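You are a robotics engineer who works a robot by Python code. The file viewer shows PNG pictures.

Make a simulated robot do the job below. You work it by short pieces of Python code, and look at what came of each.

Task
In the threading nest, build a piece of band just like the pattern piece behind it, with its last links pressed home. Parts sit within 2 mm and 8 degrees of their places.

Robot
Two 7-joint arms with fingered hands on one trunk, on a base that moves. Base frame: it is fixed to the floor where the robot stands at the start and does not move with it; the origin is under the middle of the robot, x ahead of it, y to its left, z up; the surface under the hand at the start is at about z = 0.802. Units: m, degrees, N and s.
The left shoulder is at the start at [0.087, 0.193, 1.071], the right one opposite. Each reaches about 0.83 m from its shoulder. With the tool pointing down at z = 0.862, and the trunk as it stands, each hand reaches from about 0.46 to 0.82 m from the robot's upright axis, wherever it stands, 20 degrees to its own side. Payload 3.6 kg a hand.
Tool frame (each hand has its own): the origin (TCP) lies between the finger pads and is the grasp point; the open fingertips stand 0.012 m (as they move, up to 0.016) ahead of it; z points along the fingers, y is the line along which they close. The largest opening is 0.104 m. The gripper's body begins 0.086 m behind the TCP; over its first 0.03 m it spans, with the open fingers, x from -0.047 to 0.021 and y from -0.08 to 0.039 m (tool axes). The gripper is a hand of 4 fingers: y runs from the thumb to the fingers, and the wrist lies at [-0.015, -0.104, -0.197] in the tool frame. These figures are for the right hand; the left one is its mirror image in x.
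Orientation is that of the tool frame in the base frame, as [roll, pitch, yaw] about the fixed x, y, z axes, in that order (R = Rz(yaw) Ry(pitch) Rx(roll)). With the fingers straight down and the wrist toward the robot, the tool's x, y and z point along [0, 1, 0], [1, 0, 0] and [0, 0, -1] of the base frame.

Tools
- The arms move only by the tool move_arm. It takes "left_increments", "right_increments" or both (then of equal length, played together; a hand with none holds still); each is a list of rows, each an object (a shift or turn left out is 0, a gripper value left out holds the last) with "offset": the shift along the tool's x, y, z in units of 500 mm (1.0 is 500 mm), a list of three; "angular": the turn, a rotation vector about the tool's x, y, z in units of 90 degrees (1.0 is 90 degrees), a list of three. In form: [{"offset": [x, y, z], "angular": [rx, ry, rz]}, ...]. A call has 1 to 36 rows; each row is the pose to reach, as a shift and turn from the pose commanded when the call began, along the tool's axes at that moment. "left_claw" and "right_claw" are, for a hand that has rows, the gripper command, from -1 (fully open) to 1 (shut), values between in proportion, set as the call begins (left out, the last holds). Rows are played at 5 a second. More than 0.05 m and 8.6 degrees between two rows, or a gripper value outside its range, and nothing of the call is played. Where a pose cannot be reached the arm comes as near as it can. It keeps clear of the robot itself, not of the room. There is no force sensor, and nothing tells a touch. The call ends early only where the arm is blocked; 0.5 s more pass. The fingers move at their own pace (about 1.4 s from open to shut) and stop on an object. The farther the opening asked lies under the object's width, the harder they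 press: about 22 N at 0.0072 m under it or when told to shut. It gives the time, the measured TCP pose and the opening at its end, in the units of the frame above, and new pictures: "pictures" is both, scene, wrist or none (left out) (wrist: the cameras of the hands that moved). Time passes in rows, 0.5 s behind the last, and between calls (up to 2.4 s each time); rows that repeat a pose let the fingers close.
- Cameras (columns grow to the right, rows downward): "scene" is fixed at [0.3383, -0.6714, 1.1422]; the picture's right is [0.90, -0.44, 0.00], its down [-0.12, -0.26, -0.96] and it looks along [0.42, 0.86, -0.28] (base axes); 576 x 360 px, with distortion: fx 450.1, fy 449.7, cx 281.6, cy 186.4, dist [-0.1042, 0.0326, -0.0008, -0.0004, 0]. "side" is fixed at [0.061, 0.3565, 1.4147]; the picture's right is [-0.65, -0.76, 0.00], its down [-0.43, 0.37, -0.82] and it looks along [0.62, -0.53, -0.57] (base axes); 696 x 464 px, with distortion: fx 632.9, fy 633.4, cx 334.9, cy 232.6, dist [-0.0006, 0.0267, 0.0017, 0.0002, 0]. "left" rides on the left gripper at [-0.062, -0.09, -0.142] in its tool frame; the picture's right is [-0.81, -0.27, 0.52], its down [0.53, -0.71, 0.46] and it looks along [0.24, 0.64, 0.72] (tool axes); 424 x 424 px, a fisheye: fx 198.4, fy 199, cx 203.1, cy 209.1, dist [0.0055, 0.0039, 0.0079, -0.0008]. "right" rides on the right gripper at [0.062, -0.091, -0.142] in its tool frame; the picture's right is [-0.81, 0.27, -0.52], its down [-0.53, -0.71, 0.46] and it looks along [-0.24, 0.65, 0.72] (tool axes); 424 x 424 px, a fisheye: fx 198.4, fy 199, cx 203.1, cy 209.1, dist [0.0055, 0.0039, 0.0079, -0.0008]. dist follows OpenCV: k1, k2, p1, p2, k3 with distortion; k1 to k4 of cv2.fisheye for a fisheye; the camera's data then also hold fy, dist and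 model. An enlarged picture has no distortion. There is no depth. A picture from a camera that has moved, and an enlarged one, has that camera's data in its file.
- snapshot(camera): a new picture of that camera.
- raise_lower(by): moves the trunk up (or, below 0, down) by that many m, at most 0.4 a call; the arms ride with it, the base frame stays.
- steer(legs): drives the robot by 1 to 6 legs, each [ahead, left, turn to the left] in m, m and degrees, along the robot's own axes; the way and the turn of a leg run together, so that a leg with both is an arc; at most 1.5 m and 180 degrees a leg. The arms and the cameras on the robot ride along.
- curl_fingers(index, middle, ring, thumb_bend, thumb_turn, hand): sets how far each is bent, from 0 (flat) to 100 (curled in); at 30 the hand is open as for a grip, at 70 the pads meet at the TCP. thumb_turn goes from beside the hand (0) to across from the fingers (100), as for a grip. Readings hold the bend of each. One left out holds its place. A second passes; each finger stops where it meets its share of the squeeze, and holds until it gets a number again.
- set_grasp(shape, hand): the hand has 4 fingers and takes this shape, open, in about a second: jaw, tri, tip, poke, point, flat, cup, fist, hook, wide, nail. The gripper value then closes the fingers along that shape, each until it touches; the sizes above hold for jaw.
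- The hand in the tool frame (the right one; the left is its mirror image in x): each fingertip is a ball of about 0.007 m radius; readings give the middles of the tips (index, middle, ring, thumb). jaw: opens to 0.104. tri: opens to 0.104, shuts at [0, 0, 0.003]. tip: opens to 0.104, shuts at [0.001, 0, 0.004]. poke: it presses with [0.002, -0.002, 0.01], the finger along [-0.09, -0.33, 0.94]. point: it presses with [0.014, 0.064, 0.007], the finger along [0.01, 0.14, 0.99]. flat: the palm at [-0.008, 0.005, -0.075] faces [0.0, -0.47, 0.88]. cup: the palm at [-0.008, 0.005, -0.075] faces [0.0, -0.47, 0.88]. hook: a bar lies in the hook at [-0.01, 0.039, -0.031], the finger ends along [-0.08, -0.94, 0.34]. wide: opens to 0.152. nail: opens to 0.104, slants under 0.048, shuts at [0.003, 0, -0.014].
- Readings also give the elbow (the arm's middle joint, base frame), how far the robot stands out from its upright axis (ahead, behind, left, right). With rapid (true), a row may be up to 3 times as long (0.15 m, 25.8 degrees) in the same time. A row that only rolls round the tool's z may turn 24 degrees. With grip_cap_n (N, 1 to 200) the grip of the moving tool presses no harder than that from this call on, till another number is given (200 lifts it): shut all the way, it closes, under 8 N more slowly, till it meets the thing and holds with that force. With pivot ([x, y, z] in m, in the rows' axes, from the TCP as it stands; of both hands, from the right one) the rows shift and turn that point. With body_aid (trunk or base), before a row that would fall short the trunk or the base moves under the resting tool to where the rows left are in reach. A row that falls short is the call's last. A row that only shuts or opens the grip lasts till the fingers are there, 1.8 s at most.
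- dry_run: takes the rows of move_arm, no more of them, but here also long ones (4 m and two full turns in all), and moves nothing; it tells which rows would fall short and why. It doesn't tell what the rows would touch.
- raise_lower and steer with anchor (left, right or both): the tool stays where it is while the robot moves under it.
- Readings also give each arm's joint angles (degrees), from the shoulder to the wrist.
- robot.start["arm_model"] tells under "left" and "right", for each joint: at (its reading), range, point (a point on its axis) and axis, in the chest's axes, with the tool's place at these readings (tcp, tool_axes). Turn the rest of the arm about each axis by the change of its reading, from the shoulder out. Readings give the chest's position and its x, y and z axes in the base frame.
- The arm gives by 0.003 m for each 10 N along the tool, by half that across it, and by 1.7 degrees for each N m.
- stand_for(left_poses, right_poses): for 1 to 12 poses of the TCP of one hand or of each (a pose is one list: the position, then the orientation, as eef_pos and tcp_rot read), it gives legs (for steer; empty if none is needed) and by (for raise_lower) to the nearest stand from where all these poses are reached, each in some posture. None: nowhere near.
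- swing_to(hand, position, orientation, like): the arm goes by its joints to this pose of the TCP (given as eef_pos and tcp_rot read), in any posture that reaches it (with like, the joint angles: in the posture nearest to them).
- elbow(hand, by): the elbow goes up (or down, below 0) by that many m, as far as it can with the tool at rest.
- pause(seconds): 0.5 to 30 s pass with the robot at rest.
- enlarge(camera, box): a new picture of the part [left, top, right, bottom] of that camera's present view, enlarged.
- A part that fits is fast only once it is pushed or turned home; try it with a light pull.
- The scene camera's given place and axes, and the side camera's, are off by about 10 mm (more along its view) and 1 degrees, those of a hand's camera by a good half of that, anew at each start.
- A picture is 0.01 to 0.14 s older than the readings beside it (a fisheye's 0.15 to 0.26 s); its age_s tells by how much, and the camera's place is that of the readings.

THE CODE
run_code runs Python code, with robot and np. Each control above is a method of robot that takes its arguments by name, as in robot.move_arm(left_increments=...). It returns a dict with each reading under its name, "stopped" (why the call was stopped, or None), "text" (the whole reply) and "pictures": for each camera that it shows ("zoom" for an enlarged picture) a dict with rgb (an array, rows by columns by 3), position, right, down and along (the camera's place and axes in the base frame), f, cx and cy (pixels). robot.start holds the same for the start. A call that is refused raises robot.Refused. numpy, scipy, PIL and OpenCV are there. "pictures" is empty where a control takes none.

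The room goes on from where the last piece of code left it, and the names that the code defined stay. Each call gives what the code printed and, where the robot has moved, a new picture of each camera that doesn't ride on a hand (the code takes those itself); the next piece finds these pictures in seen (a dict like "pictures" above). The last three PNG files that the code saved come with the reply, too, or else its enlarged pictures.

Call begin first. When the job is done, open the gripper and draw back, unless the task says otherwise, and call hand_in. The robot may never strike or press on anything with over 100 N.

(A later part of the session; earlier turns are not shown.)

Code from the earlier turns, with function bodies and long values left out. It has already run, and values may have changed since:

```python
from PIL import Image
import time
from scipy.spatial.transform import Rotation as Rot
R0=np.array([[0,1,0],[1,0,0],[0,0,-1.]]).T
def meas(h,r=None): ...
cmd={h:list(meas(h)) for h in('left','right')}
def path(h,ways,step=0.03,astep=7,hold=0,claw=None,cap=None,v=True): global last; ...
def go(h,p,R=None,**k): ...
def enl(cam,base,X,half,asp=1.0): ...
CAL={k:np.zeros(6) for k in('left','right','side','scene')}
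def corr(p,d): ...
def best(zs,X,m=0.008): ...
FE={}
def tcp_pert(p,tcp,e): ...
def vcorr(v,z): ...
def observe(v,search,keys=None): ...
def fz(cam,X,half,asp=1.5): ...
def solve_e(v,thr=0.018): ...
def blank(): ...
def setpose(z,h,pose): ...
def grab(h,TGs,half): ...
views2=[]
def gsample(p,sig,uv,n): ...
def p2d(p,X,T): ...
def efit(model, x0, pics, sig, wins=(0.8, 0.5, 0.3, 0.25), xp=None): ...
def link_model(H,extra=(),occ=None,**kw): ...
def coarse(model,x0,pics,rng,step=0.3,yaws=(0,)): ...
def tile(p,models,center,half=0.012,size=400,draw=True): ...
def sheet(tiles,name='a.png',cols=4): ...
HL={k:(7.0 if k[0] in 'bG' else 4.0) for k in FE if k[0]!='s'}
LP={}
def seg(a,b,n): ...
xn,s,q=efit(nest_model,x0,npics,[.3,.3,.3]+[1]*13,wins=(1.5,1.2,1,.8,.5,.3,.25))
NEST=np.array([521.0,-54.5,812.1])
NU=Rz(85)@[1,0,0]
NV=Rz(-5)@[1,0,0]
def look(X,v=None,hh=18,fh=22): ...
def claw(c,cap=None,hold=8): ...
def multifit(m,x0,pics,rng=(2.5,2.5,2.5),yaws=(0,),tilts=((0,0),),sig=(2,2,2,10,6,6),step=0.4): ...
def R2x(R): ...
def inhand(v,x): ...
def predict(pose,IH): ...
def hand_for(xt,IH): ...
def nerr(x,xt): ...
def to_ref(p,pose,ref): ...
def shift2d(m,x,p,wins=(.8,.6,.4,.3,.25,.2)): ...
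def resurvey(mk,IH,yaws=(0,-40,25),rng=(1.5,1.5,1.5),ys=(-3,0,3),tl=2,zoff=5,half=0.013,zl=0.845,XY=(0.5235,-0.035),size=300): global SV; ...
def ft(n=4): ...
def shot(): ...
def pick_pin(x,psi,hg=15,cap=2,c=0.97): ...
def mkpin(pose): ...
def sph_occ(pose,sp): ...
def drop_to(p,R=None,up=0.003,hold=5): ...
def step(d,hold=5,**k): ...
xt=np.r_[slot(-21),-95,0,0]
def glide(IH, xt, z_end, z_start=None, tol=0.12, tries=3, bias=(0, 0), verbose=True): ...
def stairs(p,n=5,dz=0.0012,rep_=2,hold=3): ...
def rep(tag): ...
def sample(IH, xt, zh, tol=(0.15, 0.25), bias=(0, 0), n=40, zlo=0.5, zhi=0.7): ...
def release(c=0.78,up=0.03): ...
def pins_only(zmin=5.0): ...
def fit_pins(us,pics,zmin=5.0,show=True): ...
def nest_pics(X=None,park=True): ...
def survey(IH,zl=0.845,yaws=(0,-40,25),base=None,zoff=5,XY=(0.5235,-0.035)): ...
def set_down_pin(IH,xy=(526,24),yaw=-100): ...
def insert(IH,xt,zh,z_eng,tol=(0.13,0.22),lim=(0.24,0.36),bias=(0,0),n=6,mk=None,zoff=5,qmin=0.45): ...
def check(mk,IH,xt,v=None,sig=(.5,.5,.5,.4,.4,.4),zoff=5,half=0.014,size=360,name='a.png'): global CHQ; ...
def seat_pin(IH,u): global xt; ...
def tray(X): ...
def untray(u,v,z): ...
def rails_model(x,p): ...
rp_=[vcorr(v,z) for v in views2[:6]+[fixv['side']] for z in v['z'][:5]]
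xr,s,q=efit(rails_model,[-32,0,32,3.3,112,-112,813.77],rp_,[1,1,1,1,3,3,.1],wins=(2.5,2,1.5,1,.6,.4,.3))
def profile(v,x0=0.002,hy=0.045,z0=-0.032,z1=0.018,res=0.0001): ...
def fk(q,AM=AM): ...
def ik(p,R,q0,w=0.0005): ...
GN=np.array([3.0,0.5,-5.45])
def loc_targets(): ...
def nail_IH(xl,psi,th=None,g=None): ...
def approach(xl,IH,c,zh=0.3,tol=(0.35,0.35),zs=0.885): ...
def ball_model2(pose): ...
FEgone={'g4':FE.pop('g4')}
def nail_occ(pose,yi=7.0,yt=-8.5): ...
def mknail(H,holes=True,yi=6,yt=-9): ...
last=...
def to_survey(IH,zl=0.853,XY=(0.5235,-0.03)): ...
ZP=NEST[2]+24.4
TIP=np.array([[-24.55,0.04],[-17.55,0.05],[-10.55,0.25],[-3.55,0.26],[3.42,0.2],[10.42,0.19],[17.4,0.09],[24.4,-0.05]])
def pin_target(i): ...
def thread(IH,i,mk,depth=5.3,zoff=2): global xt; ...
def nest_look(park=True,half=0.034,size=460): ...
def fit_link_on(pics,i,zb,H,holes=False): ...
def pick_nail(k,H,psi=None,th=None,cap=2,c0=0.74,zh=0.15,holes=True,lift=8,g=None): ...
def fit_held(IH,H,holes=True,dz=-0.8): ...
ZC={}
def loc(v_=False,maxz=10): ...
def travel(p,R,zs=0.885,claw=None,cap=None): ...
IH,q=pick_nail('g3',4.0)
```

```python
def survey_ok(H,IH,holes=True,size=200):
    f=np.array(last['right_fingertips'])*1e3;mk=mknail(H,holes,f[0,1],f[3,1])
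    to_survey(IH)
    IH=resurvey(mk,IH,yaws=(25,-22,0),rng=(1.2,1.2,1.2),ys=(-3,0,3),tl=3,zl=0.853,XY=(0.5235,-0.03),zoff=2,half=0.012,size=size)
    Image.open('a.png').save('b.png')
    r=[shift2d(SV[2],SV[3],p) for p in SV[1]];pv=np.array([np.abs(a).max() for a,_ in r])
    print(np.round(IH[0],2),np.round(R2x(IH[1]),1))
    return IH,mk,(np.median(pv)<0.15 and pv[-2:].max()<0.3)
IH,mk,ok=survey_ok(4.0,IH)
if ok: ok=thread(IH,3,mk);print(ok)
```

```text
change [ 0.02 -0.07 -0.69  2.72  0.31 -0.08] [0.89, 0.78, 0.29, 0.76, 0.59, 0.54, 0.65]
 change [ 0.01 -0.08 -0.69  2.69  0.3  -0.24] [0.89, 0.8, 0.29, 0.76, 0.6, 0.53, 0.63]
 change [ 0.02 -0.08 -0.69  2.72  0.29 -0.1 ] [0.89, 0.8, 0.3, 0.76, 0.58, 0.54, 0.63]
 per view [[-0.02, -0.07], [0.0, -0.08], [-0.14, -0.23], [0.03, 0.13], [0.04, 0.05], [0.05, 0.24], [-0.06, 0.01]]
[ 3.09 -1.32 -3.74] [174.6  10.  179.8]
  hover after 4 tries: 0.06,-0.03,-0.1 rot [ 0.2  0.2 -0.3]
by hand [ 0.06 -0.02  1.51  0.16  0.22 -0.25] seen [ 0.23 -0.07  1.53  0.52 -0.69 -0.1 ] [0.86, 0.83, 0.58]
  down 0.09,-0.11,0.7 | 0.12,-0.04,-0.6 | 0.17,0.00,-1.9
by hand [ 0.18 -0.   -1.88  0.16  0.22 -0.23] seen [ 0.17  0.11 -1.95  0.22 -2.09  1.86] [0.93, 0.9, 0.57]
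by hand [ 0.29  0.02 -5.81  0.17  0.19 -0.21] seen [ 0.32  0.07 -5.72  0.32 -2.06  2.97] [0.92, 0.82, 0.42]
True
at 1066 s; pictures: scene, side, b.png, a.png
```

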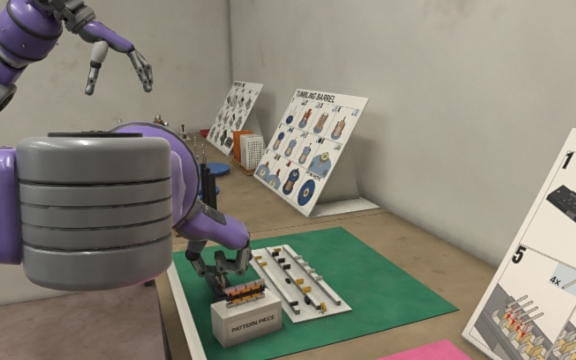

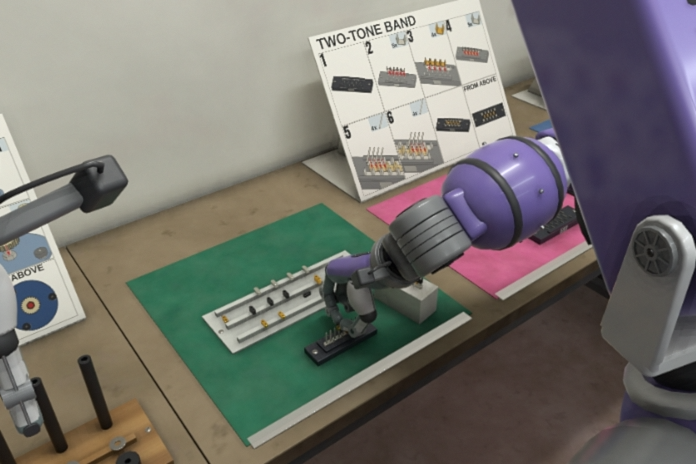

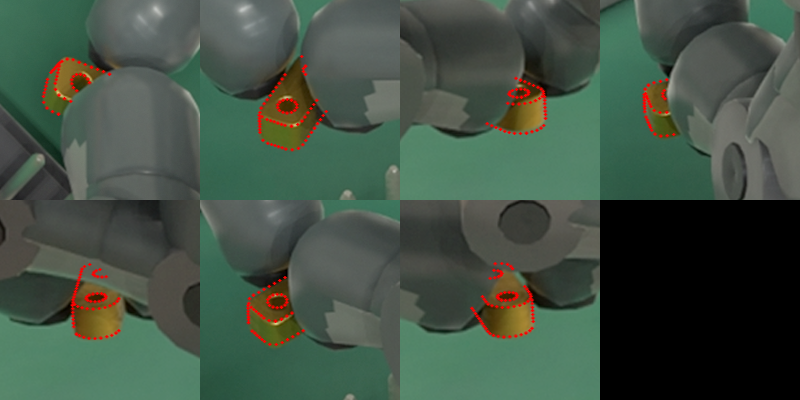

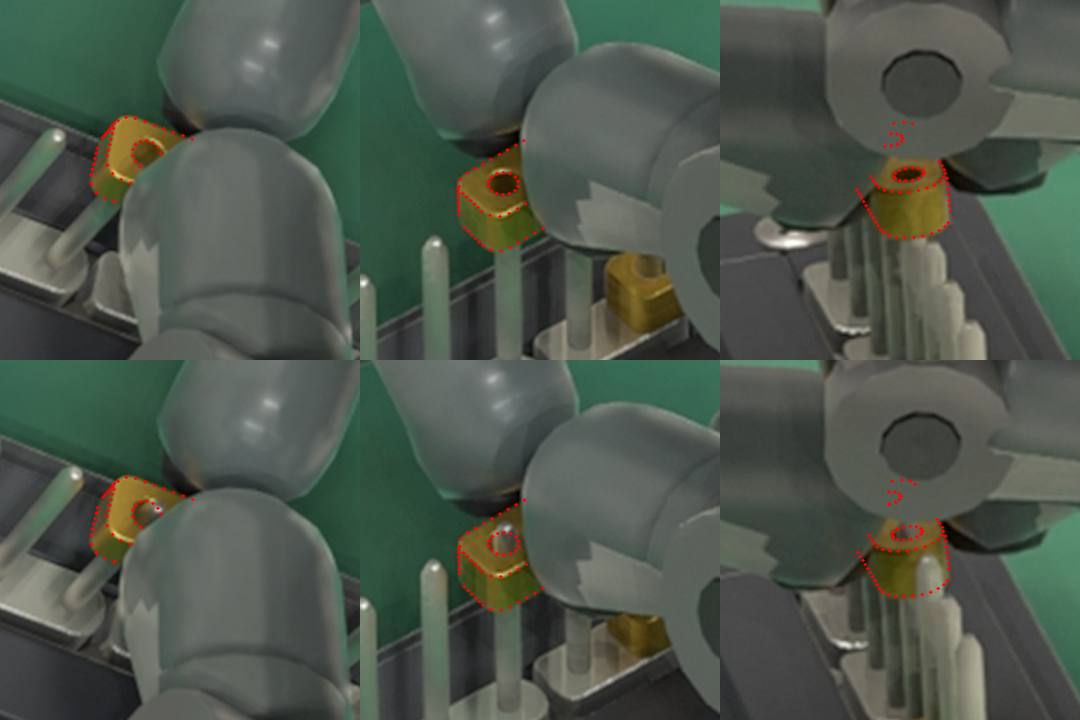

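```python
release(0.8,0.03)
pics=nest_look(size=330);x=fit_link_on(pics,3,NEST[2]+5,4.0)
IH,q=pick_nail('g2',4.0,th=4)
```

```text
w 0.0051 [  4.5   9.5 -13.    3.2 -10.4 -14.9]
w 0.009 [  3.9  11.9 -12.7   3.1 -13.6 -14.7]
link on 3 [0.37 0.28 0.2  0.1  0.65 4.77] [0.58, 0.76, 0.39]
  hover after 2 tries: -0.16,-0.39,-0.1 rot [-0.1  0.2  0.1]
w 0.0081 [  3.1  10.8 -12.5   2.9 -12.3 -15. ]
w 0.0011 [  4.    7.1 -13.2   1.7  -9.9 -15.2]
held: change [  0.7  -1.3  -1.7   1.6 -12.    8.4] [0.79, 0.85, 0.82] [[4.1, 6.4, -14.4], [1.7, -9.9, -15.2]] 6
at 1089 s; pictures: scene, side, a.png, c.png
```

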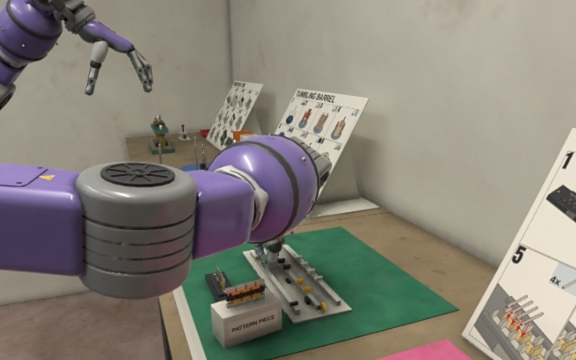

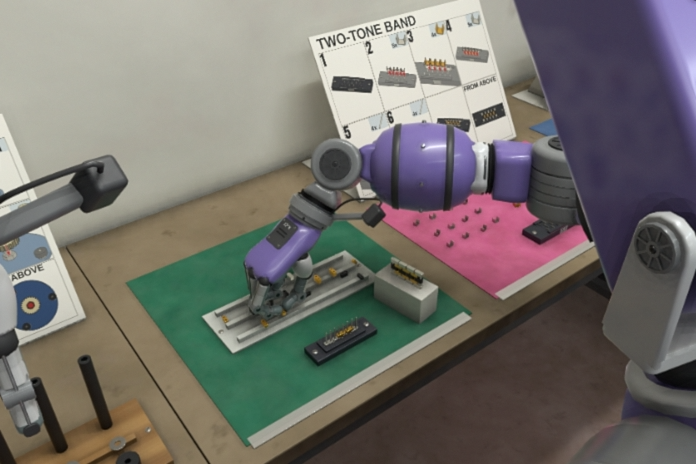

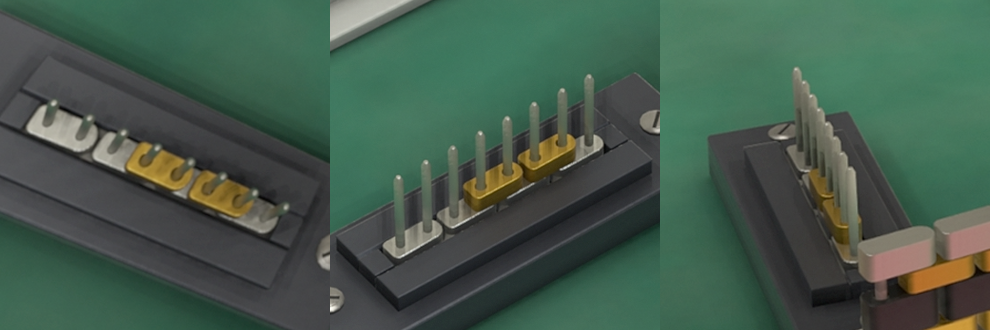

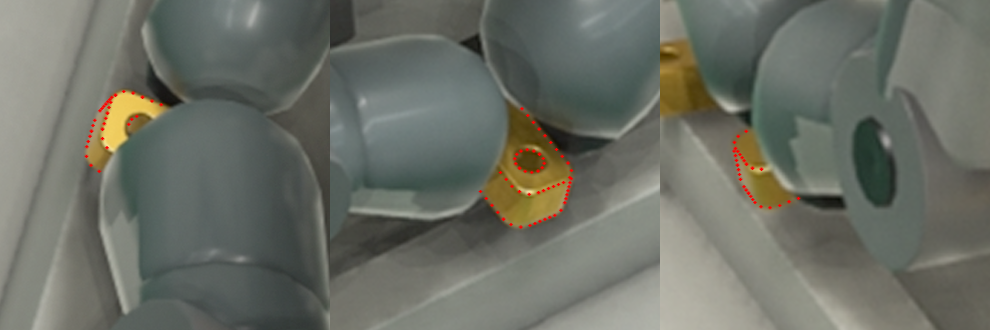

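```python
def tip_model(x,p):
    c=NEST+x[0]*NU+x[1]*NV;c[2]=x[2];cam=p['position']*1e3-c;vd=cam[:2]/np.linalg.norm(cam[:2]);nn=np.array([-vd[1],vd[0],0])
    X=[];T=[]
    for s in(1,-1):
        for dz in np.linspace(2.3,7.5,8): X.append(c+s*0.97*nn-[0,0,dz]);T.append([0,0,1.])
    v3=cam/np.linalg.norm(cam);ez=np.array([0,0,1.])-v3*v3[2];ez/=np.linalg.norm(ez)
    X.append(c-[0,0,0.45]+0.45*ez);T.append(nn)
    return np.array(X)*1e-3,np.array(T),np.r_[np.ones(16),3]
def measure_tips(pics):
    global TIP
    o=[]
    for t in TIP:
        x,s,q=efit(tip_model,[t[0],t[1],ZP],pics,[.3,.3,.3],wins=(.5,.4,.3,.25,.2));o.append(x)
    o=np.array(o);TIP=o[:,:2].copy();print('tips u',np.round(o[:,0]-np.arange(-24.5,25,7),2),'v',np.round(o[:,1],2),'z',np.round(o[:,2]-ZP,1))
measure_tips(pics)
IH,mk,ok=survey_ok(4.0,IH)
if ok: ok=thread(IH,5,mk);print(ok)
```

```text
tips u [ 0.05  0.08  0.14  0.14  0.14  0.09 -0.06 -0.06] v [ 0.11  0.1   0.32  0.3   0.26  0.17  0.15 -0.03] z [-0.1 -0.2  0.   0.  -0.  -0.1 -0.1 -0.1]
 change [ 0.21 -0.06 -0.38 -0.52 -1.47  2.91] [0.84, 0.74, 0.25, 0.76, 0.51, 0.52, 0.61]
 change [ 0.2  -0.07 -0.39 -0.47 -1.51  2.79] [0.84, 0.71, 0.25, 0.76, 0.51, 0.52, 0.61]
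 change [ 0.2  -0.07 -0.4  -0.39 -1.58  2.67] [0.84, 0.71, 0.25, 0.76, 0.51, 0.49, 0.61]
 per view [[-0.03, -0.02], [0.04, -0.14], [-0.08, -0.58], [0.1, 0.32], [-0.0, -0.02], [-0.02, 0.38], [-0.02, 0.08]]
[ 1.37 -1.24 -3.53] [ 178.1   13.5 -172.8]
at 1101 s; pictures: scene, side, a.png, b.png
```

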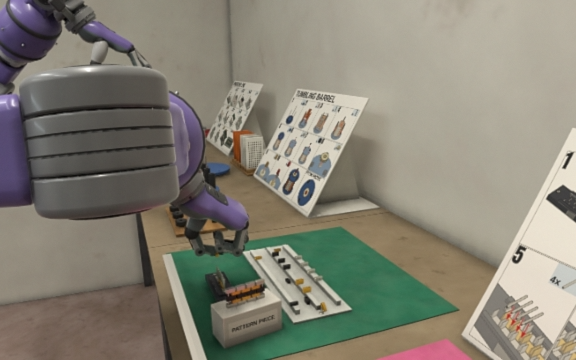

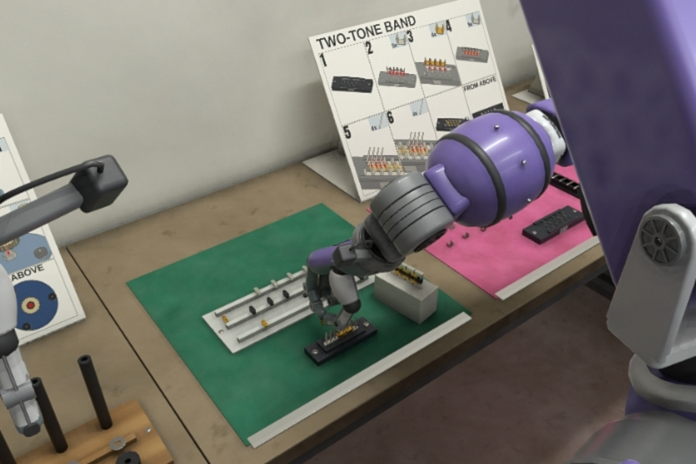

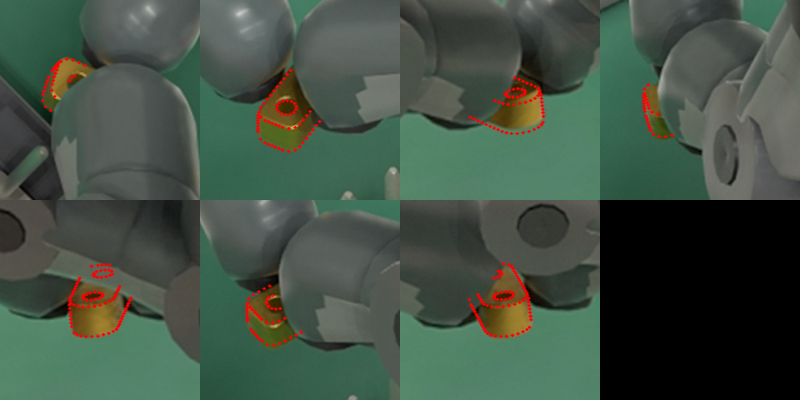

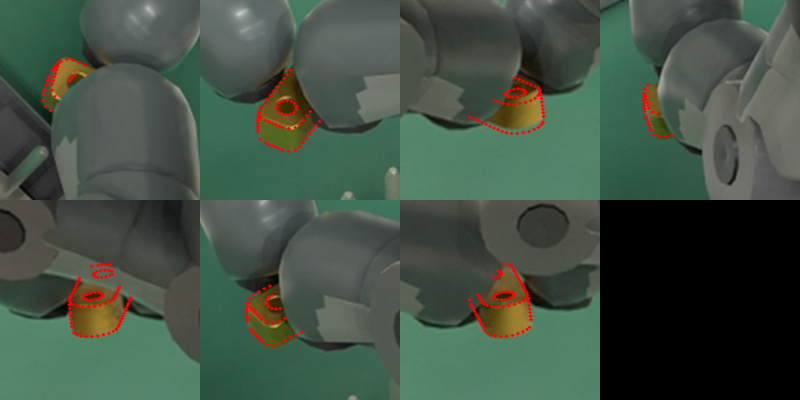

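```python
def refit(mk,IH,zoff=2):
    v,x,tl=check(mk,IH,predict(cmd['right'],IH),sig=(1,1,1,1.5,1.5,1.5),zoff=zoff);return inhand(v,x)
IH=refit(mk,IH);IH=refit(mk,IH);print(np.round(IH[0],2),np.round(R2x(IH[1]),1))
ok=thread(IH,5,mk);print(ok)
```

```text
by hand [-0.38  0.36  0.92 -0.21  0.23 -0.31] seen [-0.5   0.43  0.66  0.08 -2.77  0.81] [0.71, 0.9, 0.68]
by hand [-0.38  0.36  0.91 -0.19  0.24 -0.3 ] seen [-0.38  0.38  0.91 -0.32  0.09  0.11] [0.71, 0.9, 0.68]
[ 1.2  -1.12 -3.31] [ 178.2   16.6 -171.2]
  hover after 7 tries: -0.12,0.05,0.4 rot [-0.  -0.2 -0. ]
by hand [-0.13  0.05  2.01 -0.02 -0.14 -0.05] seen [-0.01  0.05  2.43 -0.22 -0.33 -0.03] [0.94, 0.87, 0.55]
  link may have moved in the hand [ 0.11  0.01  0.43 -0.2  -0.19  0.02]
False
at 1119 s; pictures: scene, side, a.png
```

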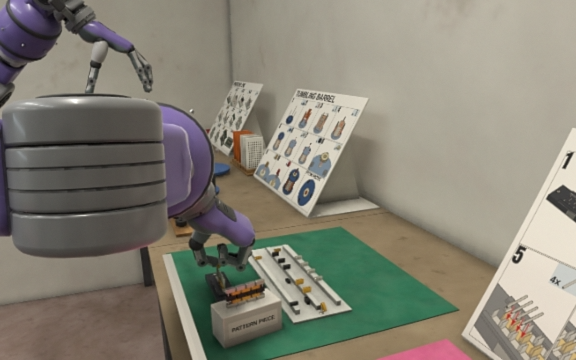

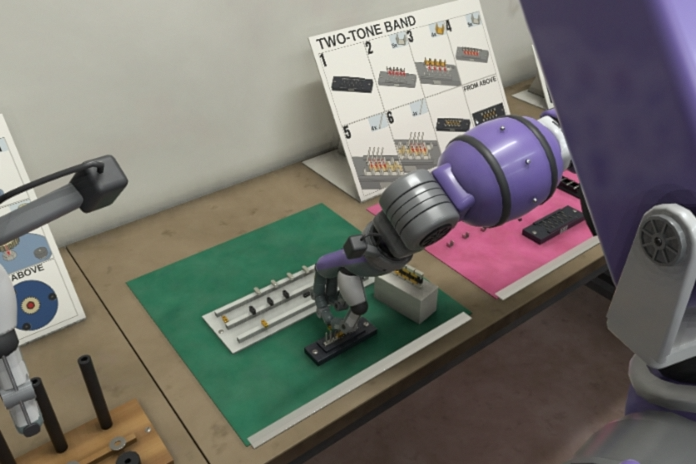

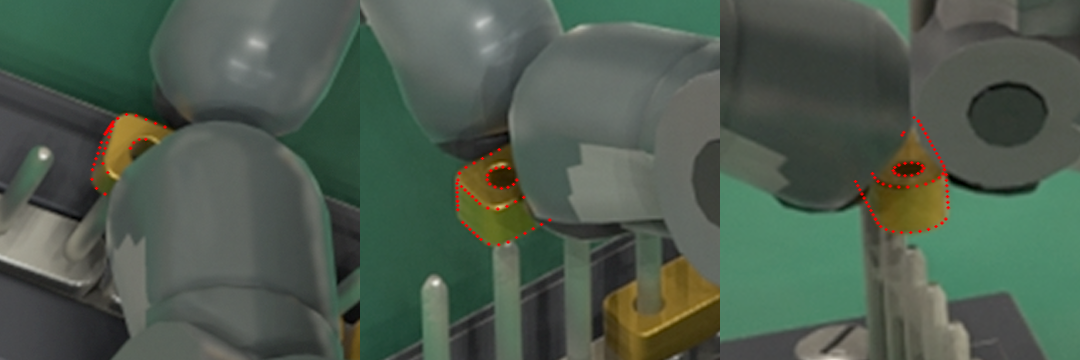

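```python
def go_down(IH,mk,depth=5.3,zoff=2):
    v,x,tl=check(mk,IH,xt,zoff=zoff);IH=inhand(v,x);e=nerr(x,xt);log=[]
    while e[2]>-1.2:
        if np.abs(e[:2]).max()>0.35: print('off',e);return False
        step([0,0,-1.2],4);v=loc();e=nerr(predict((v['p'],v['R']),IH),xt);log.append('%.2f,%.2f,%.1f'%tuple(e[:3]))
    print(' | '.join(log))
    v,x,t0=check(mk,IH,xt,sig=(1,1,1,3,3,3),zoff=zoff)
    e=nerr(x,xt);eh=nerr(predict((v['p'],v['R']),IH),xt)
    if e[2]-eh[2]>0.45 or np.abs(e[4:]).max()>4.5: return False
    while eh[2]>-depth+0.6:
        step([0,0,-1.2],3);v=loc();eh=nerr(predict((v['p'],v['R']),IH),xt)
    v,x,t1=check(mk,IH,xt,sig=(1,1,1,3,3,3),zoff=zoff);sheet(t0+t1,cols=3)
    e=nerr(x,xt);return e[2]-eh[2]<0.8
print(go_down(IH,mk))
```

```text
by hand [-0.12  0.05  1.99 -0.02 -0.15 -0.04] seen [-0.01  0.06  2.43 -0.24 -0.34 -0.01] [0.94, 0.91, 0.54]
0.00,0.05,1.2 | 0.14,0.11,-0.4 | 0.12,0.07,-1.3
by hand [ 0.12  0.07 -1.33 -0.29 -0.41 -0.02] seen [ 0.07  0.   -1.35 -0.51 -0.28 -1.28] [0.9, 0.93, 0.57]
by hand [ 0.05  0.03 -4.81 -0.25 -0.3  -0.06] seen [-0.04  0.03 -4.91 -0.79 -1.65 -1.36] [0.73, 0.73, 0.4]
True
at 1125 s; pictures: scene, side, a.png
```

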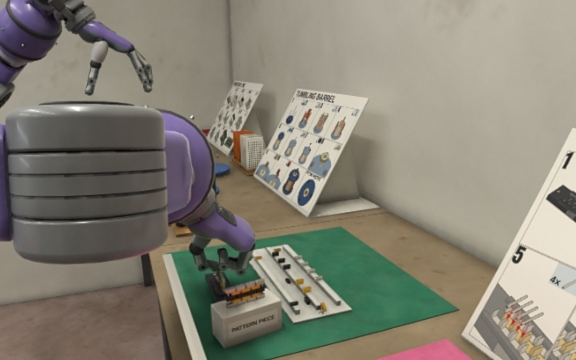

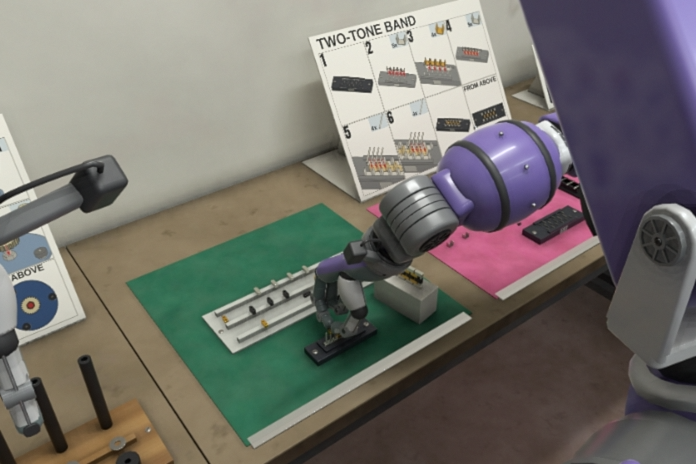

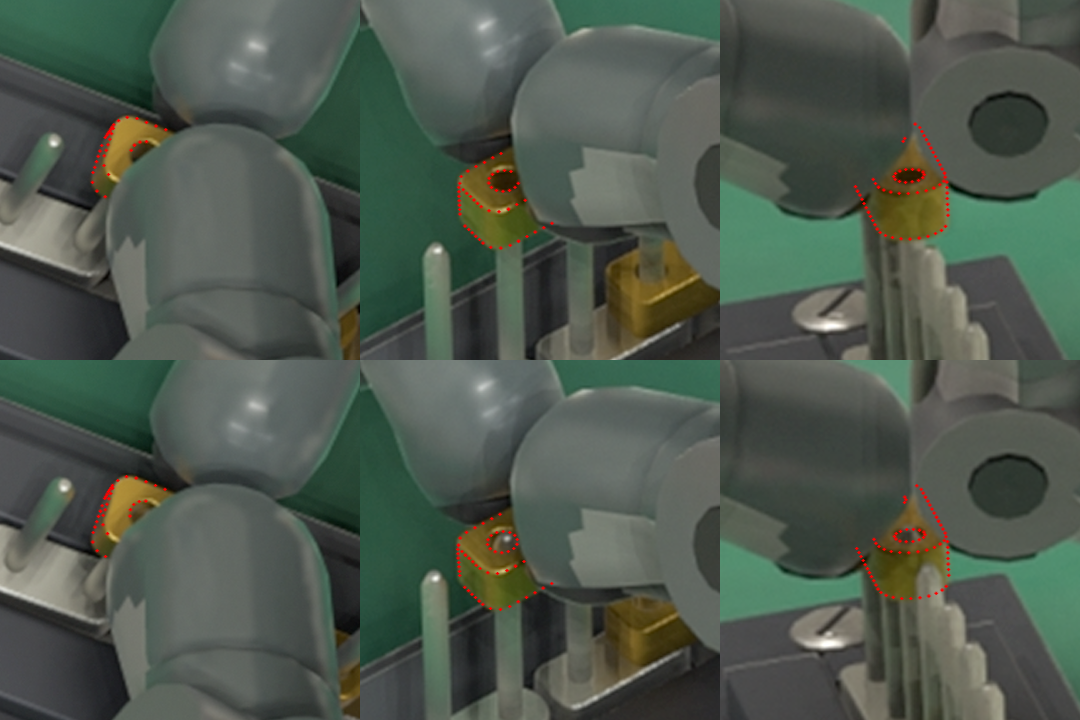

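```python
release(0.8,0.03)
pics=nest_look(size=330);x=fit_link_on(pics,5,NEST[2]+5,4.0);measure_tips(pics)
def refind(k,rng=(1.5,1.5,0),yaws=(0,),hand=True,z=None):
    x0=LP[k].copy();H=HL[k];X=(x0[:3]+[0,0,H/2])*1e-3
    pics=[fz('side',X,30),fz('scene',X,24)]
    if hand:
        v=loc();w=grab('right',[X],18);w['e']=v['e']
        if w['z'] and len(v['res'])>=4: pics.append(vcorr(w,w['z'][0]))
    m=link_model(H,holes=k[0]!='c');x=coarse(m,x0,pics,rng,0.4,yaws)
    x,s,q=efit(m,x,pics,[1,1,.3,5,.01,.01],wins=(.8,.6,.4,.3,.25));print(k,'moved',np.round(x-x0,2)[:4],q,'tray',np.round(tray(x),1),round(x[3],1))
    return x,[tile(p,[(m,x)],X,0.016,300) for p in pics]
x,_=refind('g1')
def pick_nail(k,H,psi=None,th=None,cap=2,c0=0.74,zh=0.15,holes=True,lift=8,g=None,dz=-1.2):
    xl=LP[k].copy();psi=xl[3]+90 if psi is None else psi
    IH=nail_IH(xl,psi,th,g)
    claw(c0-0.08,cap,2)
    v=approach(xl,IH,c0,zh=zh,tol=(0.45,0.45))
    if v is None: return None,None
    if k in FE: FEgone[k]=FE.pop(k)
    IH=inhand(v,xl)
    if c0<0.78: claw(0.84,cap,4)
    claw(1.0,cap,14)
    go('right',cmd['right'][0]+[0,0,lift*1e-3],step=0.002,hold=6,v=False)
    return fit_held(IH,H,holes,dz)
IH,q=pick_nail('b3',7.0,th=5,c0=0.79,zh=3.0)
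```

```text
w 0.0052 [  3.3  10.1 -13.3   1.7  -9.9 -15.2]
w 0.0093 [  3.1  12.1 -12.4   2.  -13.4 -14.5]
link on 5 [ 0.15  0.43  0.27  0.77 -0.48  7.31] [0.7, 0.64, 0.32]
tips u [0.02 0.08 0.18 0.22 0.4  0.34 0.14 0.08] v [ 0.23  0.12  0.28  0.35  0.23  0.12 -0.   -0.1 ] z [-0.1  0.   0.  -0.  -0.  -0.2  0.2  0.1]
g1 moved [-0.07 -0.21 -0.05 -0.15] [0.97, 0.75, 0.87] tray [ 69.5 -32.  813.8] -5.2
w 0.0141 [  3.   15.3 -13.2   1.7 -15.1 -15. ]
  hover after 6 tries: 0.13,-0.20,0.1 rot [-0.1  0.   0.1]
w 0.0007 [  3.5   6.1 -13.6   1.3  -9.8 -14.6]
held: change [  0.6  -1.2  -1.5   2.  -11.3   5.6] [0.93, 0.84, 0.62] [[3.5, 6.1, -13.6], [3.2, -10.1, -14.7]] 8
at 1157 s; pictures: scene, side, a.png, c.png
```

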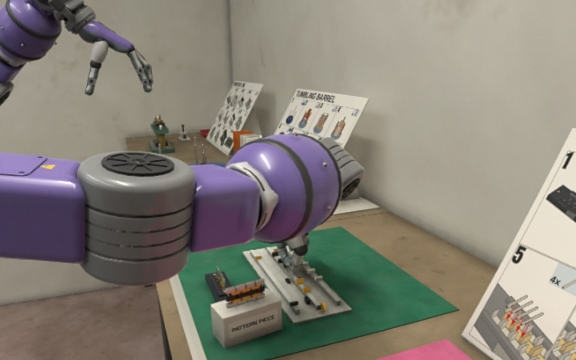

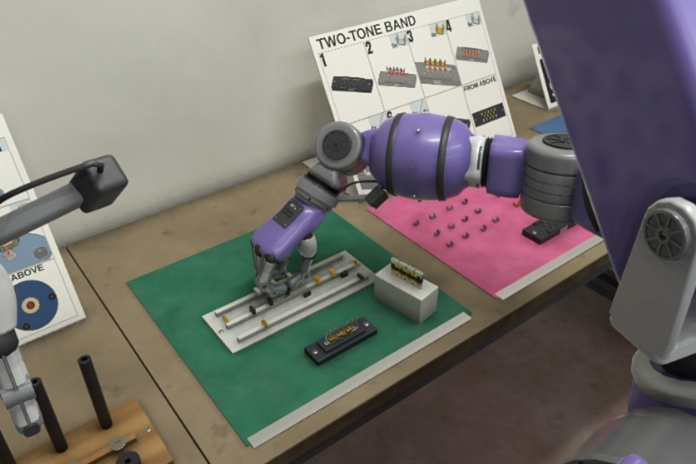

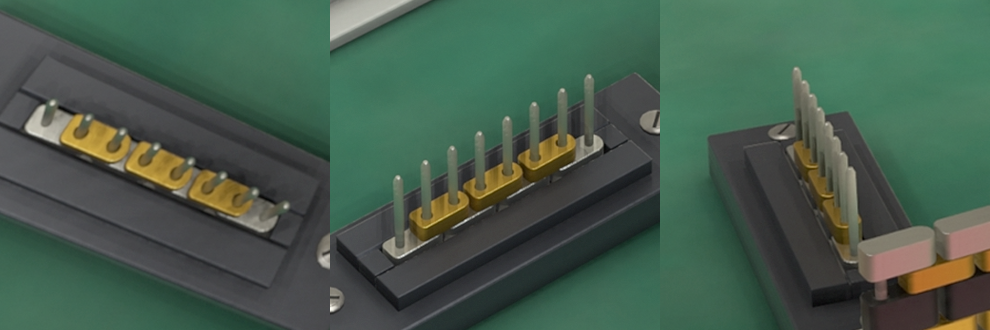

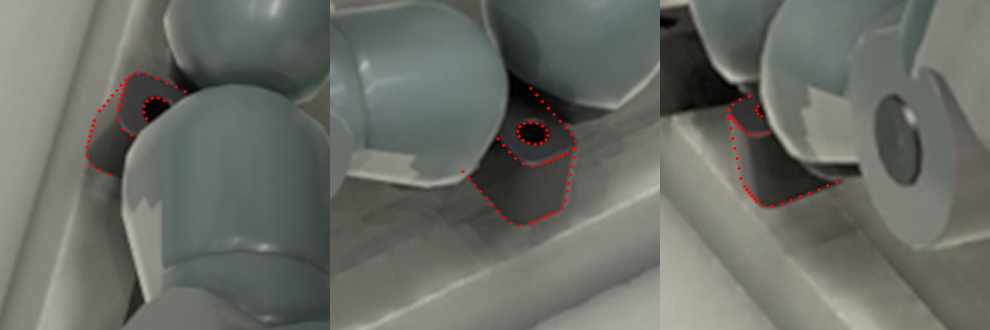

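```python
LP['g1']=x;FE['g1']['c']=(x[:3]+[0,0,4])*1e-3
def thread(IH,i,mk,depth=5.3,zoff=2,n=6):
    global xt,IHL
    xt=pin_target(i)
    p,R=hand_for(xt+[0,0,14,0,0,0],IH);go('right',p,R,astep=5,v=False)
    for t in range(n):
        v=sample(IH,xt,1.8,(0.2,0.2))
        if v is None: return False
        v,x,t0=check(mk,IH,xt,v,zoff=zoff,sig=(.5,.5,.5,.7,.7,.7));e=nerr(x,xt);d=nerr(x,predict((v['p'],v['R']),IH))
        if np.sort(CHQ)[1]<0.5 or np.abs(d[:3]).max()>0.7: print('unsure fit');return False
        IH=IHL=inhand(v,x)
        if np.abs(e[:2]).max()>0.27 or np.abs(e[3:]).max()>2.5: continue
        log=[];ok=True
        while e[2]>-1.2:
            if np.abs(e[:2]).max()>0.37 and e[2]>-0.4: ok=False;break
            step([0,0,-1.2],4);v=loc();e=nerr(predict((v['p'],v['R']),IH),xt);log.append('%.2f,%.2f,%.1f'%tuple(e[:3]))
        print('  down',' | '.join(log))
        if ok: break
    else: return False
    v,x,t0=check(mk,IH,xt,v,sig=(1,1,1,3,3,3),zoff=zoff,size=300)
    e=nerr(x,xt);eh=nerr(predict((v['p'],v['R']),IH),xt)
    if e[2]-eh[2]>0.45 or np.abs(e[4:]).max()>4.5: return False
    t1=[]
    if eh[2]>-depth+0.6:
        while eh[2]>-depth+0.6:
            step([0,0,-1.2],3);v=loc();eh=nerr(predict((v['p'],v['R']),IH),xt)
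        v,x,t1=check(mk,IH,xt,v,sig=(1,1,1,3,3,3),zoff=zoff,size=300)
    sheet(t0+t1,cols=3)
    e=nerr(x,xt);return e[2]-eh[2]<0.8
def survey_ok(H,IH,holes=True,size=200):
    f=np.array(last['right_fingertips'])*1e3;mk=mknail(H,holes,f[0,1],f[3,1])
    to_survey(IH)
    IH=resurvey(mk,IH,yaws=(25,-22,0),rng=(1.2,1.2,1.2),ys=(-3,0,3),tl=3,zl=0.853,XY=(0.5235,-0.03),zoff=H/2,half=0.012,size=size)
    Image.open('a.png').save('b.png')
    r=[shift2d(SV[2],SV[3],p) for p in SV[1]];pv=np.array([np.abs(a).max() for a,_ in r])
    print(np.round(IH[0],2),np.round(R2x(IH[1]),1))
    return IH,mk,(np.median(pv)<0.25 and pv[-2:].max()<0.45)
IH,mk,ok=survey_ok(7.0,IH)
if ok: ok=thread(IH,0,mk,depth=6.5,zoff=3);print(ok)
```

```text
change [ 0.07 -0.52 -0.74  0.87 -4.03  0.19] [0.66, 0.29, 0.19, 0.88, 0.56, 0.84, 0.84]
 change [ 0.07 -0.53 -0.75  0.93 -4.09 -0.03] [0.66, 0.28, 0.2, 0.88, 0.56, 0.82, 0.84]
 change [ 0.07 -0.52 -0.74  0.92 -4.01  0.07] [0.66, 0.29, 0.21, 0.88, 0.56, 0.84, 0.8]
 per view [[0.05, -0.18], [0.05, -0.37], [-0.39, -0.66], [0.02, -0.01], [-0.02, -0.02], [-0.03, 0.12], [-0.06, 0.03]]
[ 1.26 -2.04 -0.36] [ 176.    15.1 -179.6]
  hover after 9 tries: 0.11,-0.04,-0.4 rot [-0.   0.  -0.2]
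by hand [ 0.11 -0.04  1.37 -0.01  0.   -0.2 ] seen [ 0.27 -0.18  1.84  0.56 -0.69  0.21] [0.71, 0.91, 0.44]
  hover after 2 tries: -0.09,0.05,-0.2 rot [ 0.  -0.1 -0.2]
by hand [-0.09  0.05  1.56  0.04 -0.06 -0.2 ] seen [-0.17  0.34  0.95 -0.11 -0.75  0.06] [0.67, 0.9, 0.37]
  hover after 4 tries: -0.02,-0.17,0.6 rot [-0.1 -0.1 -0.2]
by hand [-0.02 -0.17  2.44 -0.1  -0.09 -0.22] seen [-0.1  -0.16  2.24 -0.79 -0.45 -0.37] [0.7, 0.89, 0.32]
  down -0.06,-0.09,0.1 | -0.06,-0.03,-1.2 | -0.05,-0.10,-2.1
by hand [-0.05 -0.1  -2.13 -0.77 -0.43 -0.31] seen [-0.05 -0.22 -1.86 -1.54 -0.58 -0.08] [0.73, 0.9, 0.33]
by hand [ 0.04  0.01 -6.33 -0.79 -0.49 -0.23] seen [ 0.1  -0.26 -5.72 -1.01 -0.12 -0.11] [0.68, 0.83, 0.37]
True
at 1213 s; pictures: scene, side, b.png, a.png
```

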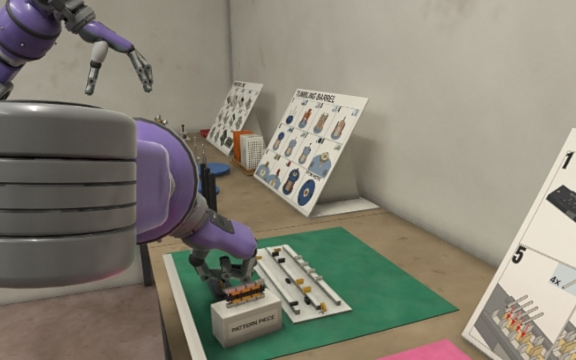

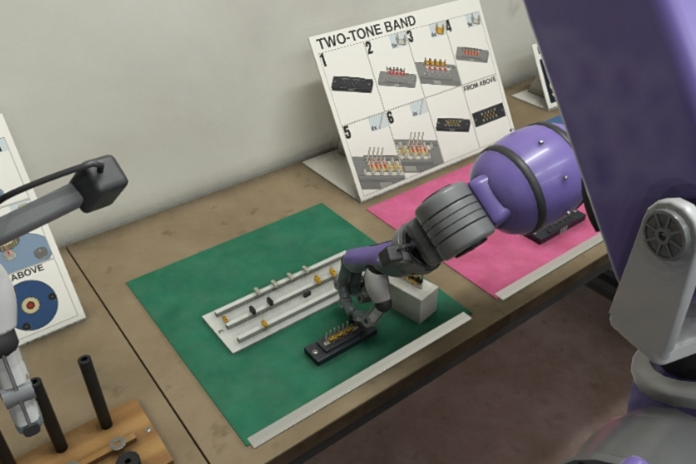

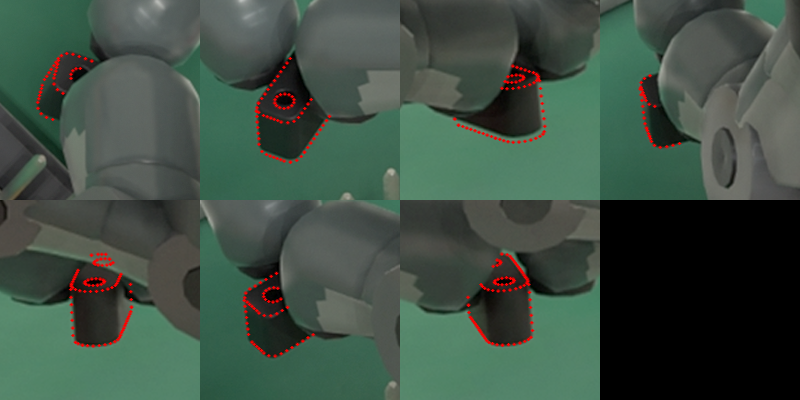

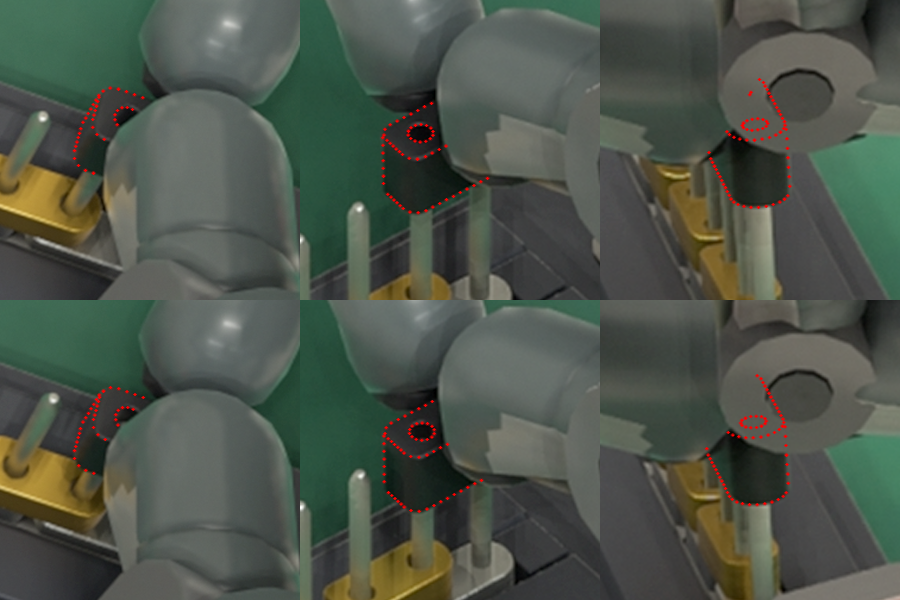

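```python
v=loc(True);print([int(z['f']) for z in v['z']],{k:(round(o[2],3)) for k,o in v['obs'].items()})
release(0.8,0.03)
pics=nest_look(size=400);x=fit_link_on(pics,0,NEST[2]+9,7.0);measure_tips(pics)
for k in('b2','b1'):
    x,_=refind(k);LP[k]=x
```

```text
true-cmd [ 0.57  0.04 -0.32] [-0.13  0.07 -0.09] {'gF': 0.02, 'b1': 0.05, 'G1': 0.11, 'g1': 0.03, 'kF': 0.05, 'sTL': 0.05, 'sNL': 0.03}
[874, 891, 872, 891] {'gF': np.float64(0.026), 'b1': np.float64(0.034), 'b2': np.float64(0.033), 'G1': np.float64(0.028), 'G2': np.float64(0.001), 'g1': np.float64(0.034), 'kF': np.float64(0.023), 'sTL': np.float64(0.032), 'sNL': np.float64(0.035)}
w 0.006 [  3.2  10.7 -12.8   2.4 -10.6 -14.9]
w 0.0091 [  3.4  11.9 -12.7   2.  -13.  -15.4]
link on 0 [ 0.23 -0.22  0.29 -1.91  3.49  0.16] [0.47, 0.72, 0.73]
tips u [-0.12 -0.05  0.12  0.07  0.33  0.28  0.08  0.05] v [ 0.06  0.02  0.33  0.3   0.29  0.16  0.04 -0.07] z [ 0.  -0.   0.   0.1  0.   0.   0.1  0.1]
b2 moved [ 0.13  0.15 -0.03  0.3 ] [0.92, 0.79, 0.85] tray [ 40.4   0.8 813.6] -4.9
b1 moved [ 0.03 -0.05  0.03 -0.03] [0.94, 0.87, 0.89] tray [ 69.7   0.1 813.7] -4.9
at 1219 s; pictures: scene, side, a.png
```

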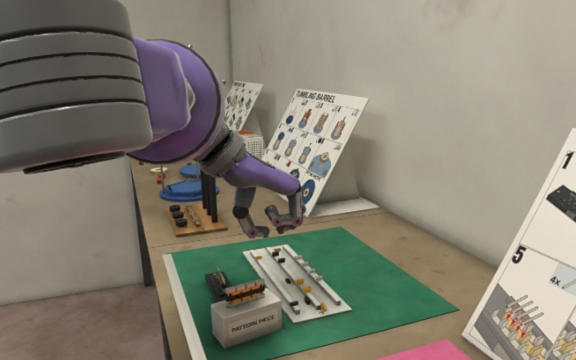

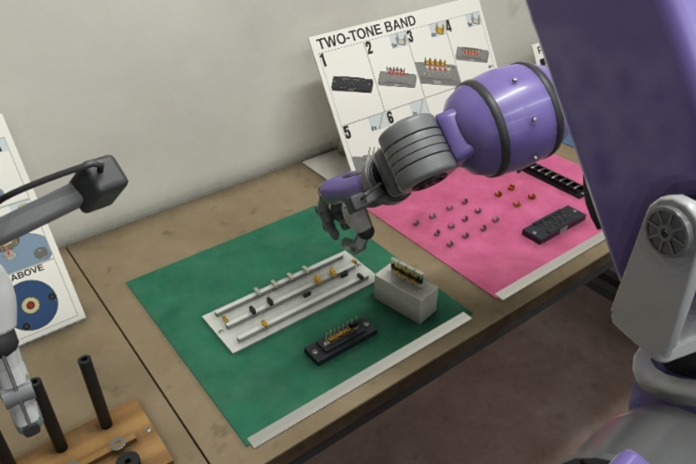

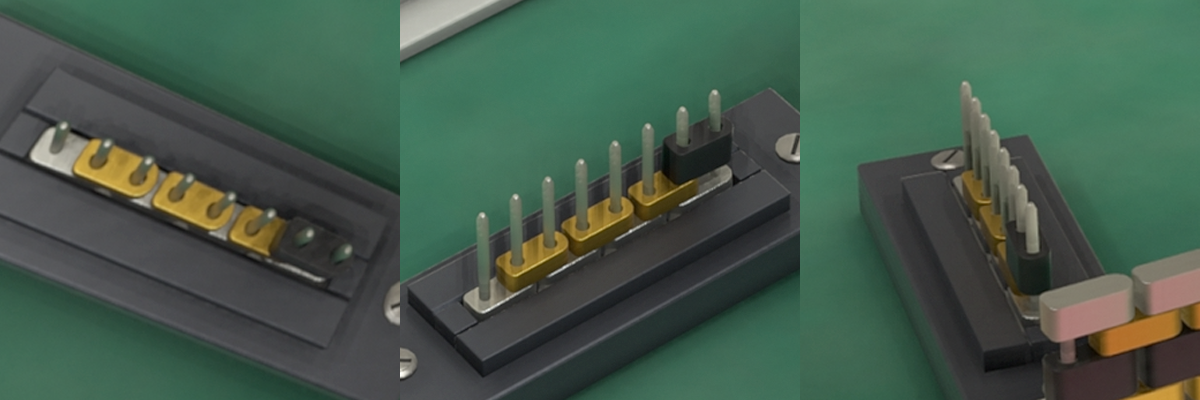

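```python
def tray_model(x,p):
    ul,ur,vl,vr,z=x
    S_=[seg(untray(ur,vl,z),untray(ul,vl,z),90),seg(untray(ur,vr,z),untray(ul,vr,z),90),seg(untray(ul,vl,z),untray(ul,vr,z),30),seg(untray(ur,vl,z),untray(ur,vr,z),30)]
    X=np.vstack([s[0] for s in S_]);return X*1e-3,np.vstack([s[1] for s in S_]),np.ones(len(X))
xty,s,q=efit(tray_model,[125.5,-125.5,-44,44,805.6],rp_,[2,2,2,2,.5],wins=(2.5,2,1.5,1,.6,.4,.3));print(np.round(xty,2))
def nu(u,v,z): return np.r_[(np.array([xn[0],xn[1],0])+u*NU+v*NV)[:2],z]
EL=[]
for a,b,z in((xn[3],xn[4],xn[5]),(xn[6],xn[7],xn[8])):
    for s in(1,-1): EL+=[(nu(-a,s*b,z),nu(a,s*b,z),16),(nu(s*a,-b,z),nu(s*a,b,z),7)]
for vv in xr[:3]:
    for s in(1,-1): EL.append((untray(xr[5],vv+s*xr[3],xr[6]),untray(xr[4],vv+s*xr[3],xr[6]),24))
    for u in xr[4:6]: EL.append((untray(u,vv-xr[3],xr[6]),untray(u,vv+xr[3],xr[6]),3))
ul,ur,vl,vr,z=xty
EL+=[(untray(ur,vl,z),untray(ul,vl,z),24),(untray(ur,vr,z),untray(ul,vr,z),24),(untray(ul,vl,z),untray(ul,vr,z),12),(untray(ur,vl,z),untray(ur,vr,z),12)]
EX=np.vstack([seg(a,b,n)[0] for a,b,n in EL])*1e-3;ET=np.vstack([seg(a,b,n)[1] for a,b,n in EL]);EI=np.concatenate([[i]*n for i,(a,b,n) in enumerate(EL)])
def edge_refine(v,wins=(1.0,0.5,0.3)):
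    h=v['h'];o=[(k,o) for k,o in v['obs'].items() if o[2]>0.018]
    X0=np.array([FE[k]['c'] for k,_ in o]).reshape(-1,3);n0=np.array([(q[1]-[q[0]['cx'],q[0]['cy']])/q[0]['f'] for _,q in o]).reshape(-1,2)
    p0=corr(v['base'],CAL[h]);e=v['e'].copy()
    for w in wins:
        XX=[];TG_=[];NN=[];WW=[];done=np.zeros(len(EX),bool)
        for z in sorted(v['z'],key=lambda z:-z['f']):
            p=tcp_pert(corr(z,CAL[h]),v['pose'][0],e);uv,n=p2d(p,EX,ET)
            k=(uv.min(1)>14)&(uv.max(1)<410)&~done&((EX-p['position'])@p['along']>0.03)
            if not k.any(): continue
            done|=k;uv,n=uv[k],n[k];s=1e3*((EX[k]-p['position'])@p['along'])/p['f']
            d=np.linspace(-1.5*w,1.5*w,31)[None]/s[:,None]
            g=gsample(z,1.0,uv[:,None]+d[...,None]*n[:,None],n[:,None])
            pk=np.zeros_like(g,bool);pk[:,1:-1]=(g[:,1:-1]>=g[:,:-2])&(g[:,1:-1]>g[:,2:])
            sc=np.sqrt(g)*pk*np.exp(-(d*s[:,None]/w)**2/2);j=sc.argmax(1).clip(1,29);i=np.arange(len(j))
            den=g[i,j-1]-2*g[i,j]+g[i,j+1];off=np.clip(0.5*(g[i,j-1]-g[i,j+1])/np.where(np.abs(den)<1e-9,-1,den),-1,1)
            t=uv+(d[i,j]+off*(d[:,1]-d[:,0]))[:,None]*n
            XX.append(EX[k]);TG_.append((t-[p['cx'],p['cy']])/p['f']);NN.append(n);WW.append(np.clip((g[i,j]-0.08)/0.25,0,1)*(sc[i,j]>0))
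        if not XX: return
        XX,TG_,NN,WW=np.vstack(XX),np.vstack(TG_),np.vstack(NN),np.concatenate(WW)
        def res(e):
            p=tcp_pert(p0,v['pose'][0],e);Rc=np.array([p['right'],p['down'],p['along']]).T
            c=(X0-p['position'])@Rc;r1=((c[:,:2]/c[:,2:]-n0)*c[:,2:]).ravel()/0.00007
            c=(XX-p['position'])@Rc;r2=((c[:,:2]/c[:,2:]-TG_)*NN).sum(1)*c[:,2]/0.00025
            return np.r_[r1,r2*np.sqrt(WW)]
        sg=np.array([.0015]*3+[.003,.003,.004])
        for it in range(3):
            r=res(e);J=np.stack([(res(e+1e-6*np.eye(6)[k])-r)/1e-6 for k in range(6)],1)
            cw=1/(1+(r/np.r_[np.full(2*len(X0),2.),np.full(len(XX),w*2.5)])**2)
            Hs=J.T@(J*cw[:,None])+np.diag(1/sg**2);e=e-np.linalg.solve(Hs,J.T@(r*cw)+e/sg**2)
    r=res(e);v['e']=e;v['sd']=np.sqrt(np.diag(np.linalg.inv(Hs)))[:3]*1e3
    v['res']={k:round(float(x),2) for (k,_),x in zip(o,np.linalg.norm(r[:2*len(X0)].reshape(-1,2),axis=1)*0.07) if x<0.25}
    v['ne']=int(((np.abs(r[2*len(X0):])<0.8)&(WW>0.3)).sum())
for v in views2:
    w=dict(v);w['obs']={};w['e']=np.zeros(6);edge_refine(w,(1.5,1,.5,.3));print(np.round((w['e']-v['e'])[:3]*1e3,2),np.round(np.degrees((w['e']-v['e'])[3:]),2),w['ne'],np.round(w['sd'],2))
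blank()
```

```text
[ 127.44 -127.39  -44.91   44.69  805.29]
[0.21 0.16 0.39] [-0.02  0.19 -0.02] 220 [0.14 0.12 0.12]
[0.04 0.2  0.11] [-0.03  0.07 -0.04] 177 [0.08 0.08 0.07]
[0.05 0.14 0.24] [-0.04  0.08 -0.04] 209 [0.09 0.09 0.1 ]
[-0.21  0.26  0.17] [-0.14 -0.1  -0.04] 171 [0.15 0.14 0.1 ]
[ 0.09  0.01 -0.17] [-0.02  0.1  -0.02] 153 [0.09 0.12 0.15]
[-0.12 -0.03 -0.22] [-0.02 -0.07  0.  ] 185 [0.13 0.12 0.07]
[-0.01  0.15  0.23] [-0.    0.09  0.  ] 232 [0.05 0.1  0.12]
[0.16 0.23 0.38] [-0.01  0.17 -0.02] 170 [0.13 0.12 0.1 ]
[-0.1  -0.08 -0.11] [ 0.04 -0.07  0.01] 200 [0.1  0.1  0.08]
[-0.18  0.36  0.51] [-0.07  0.12 -0.06] 151 [0.07 0.13 0.22]
at 1219 s; pictures: a.png
```

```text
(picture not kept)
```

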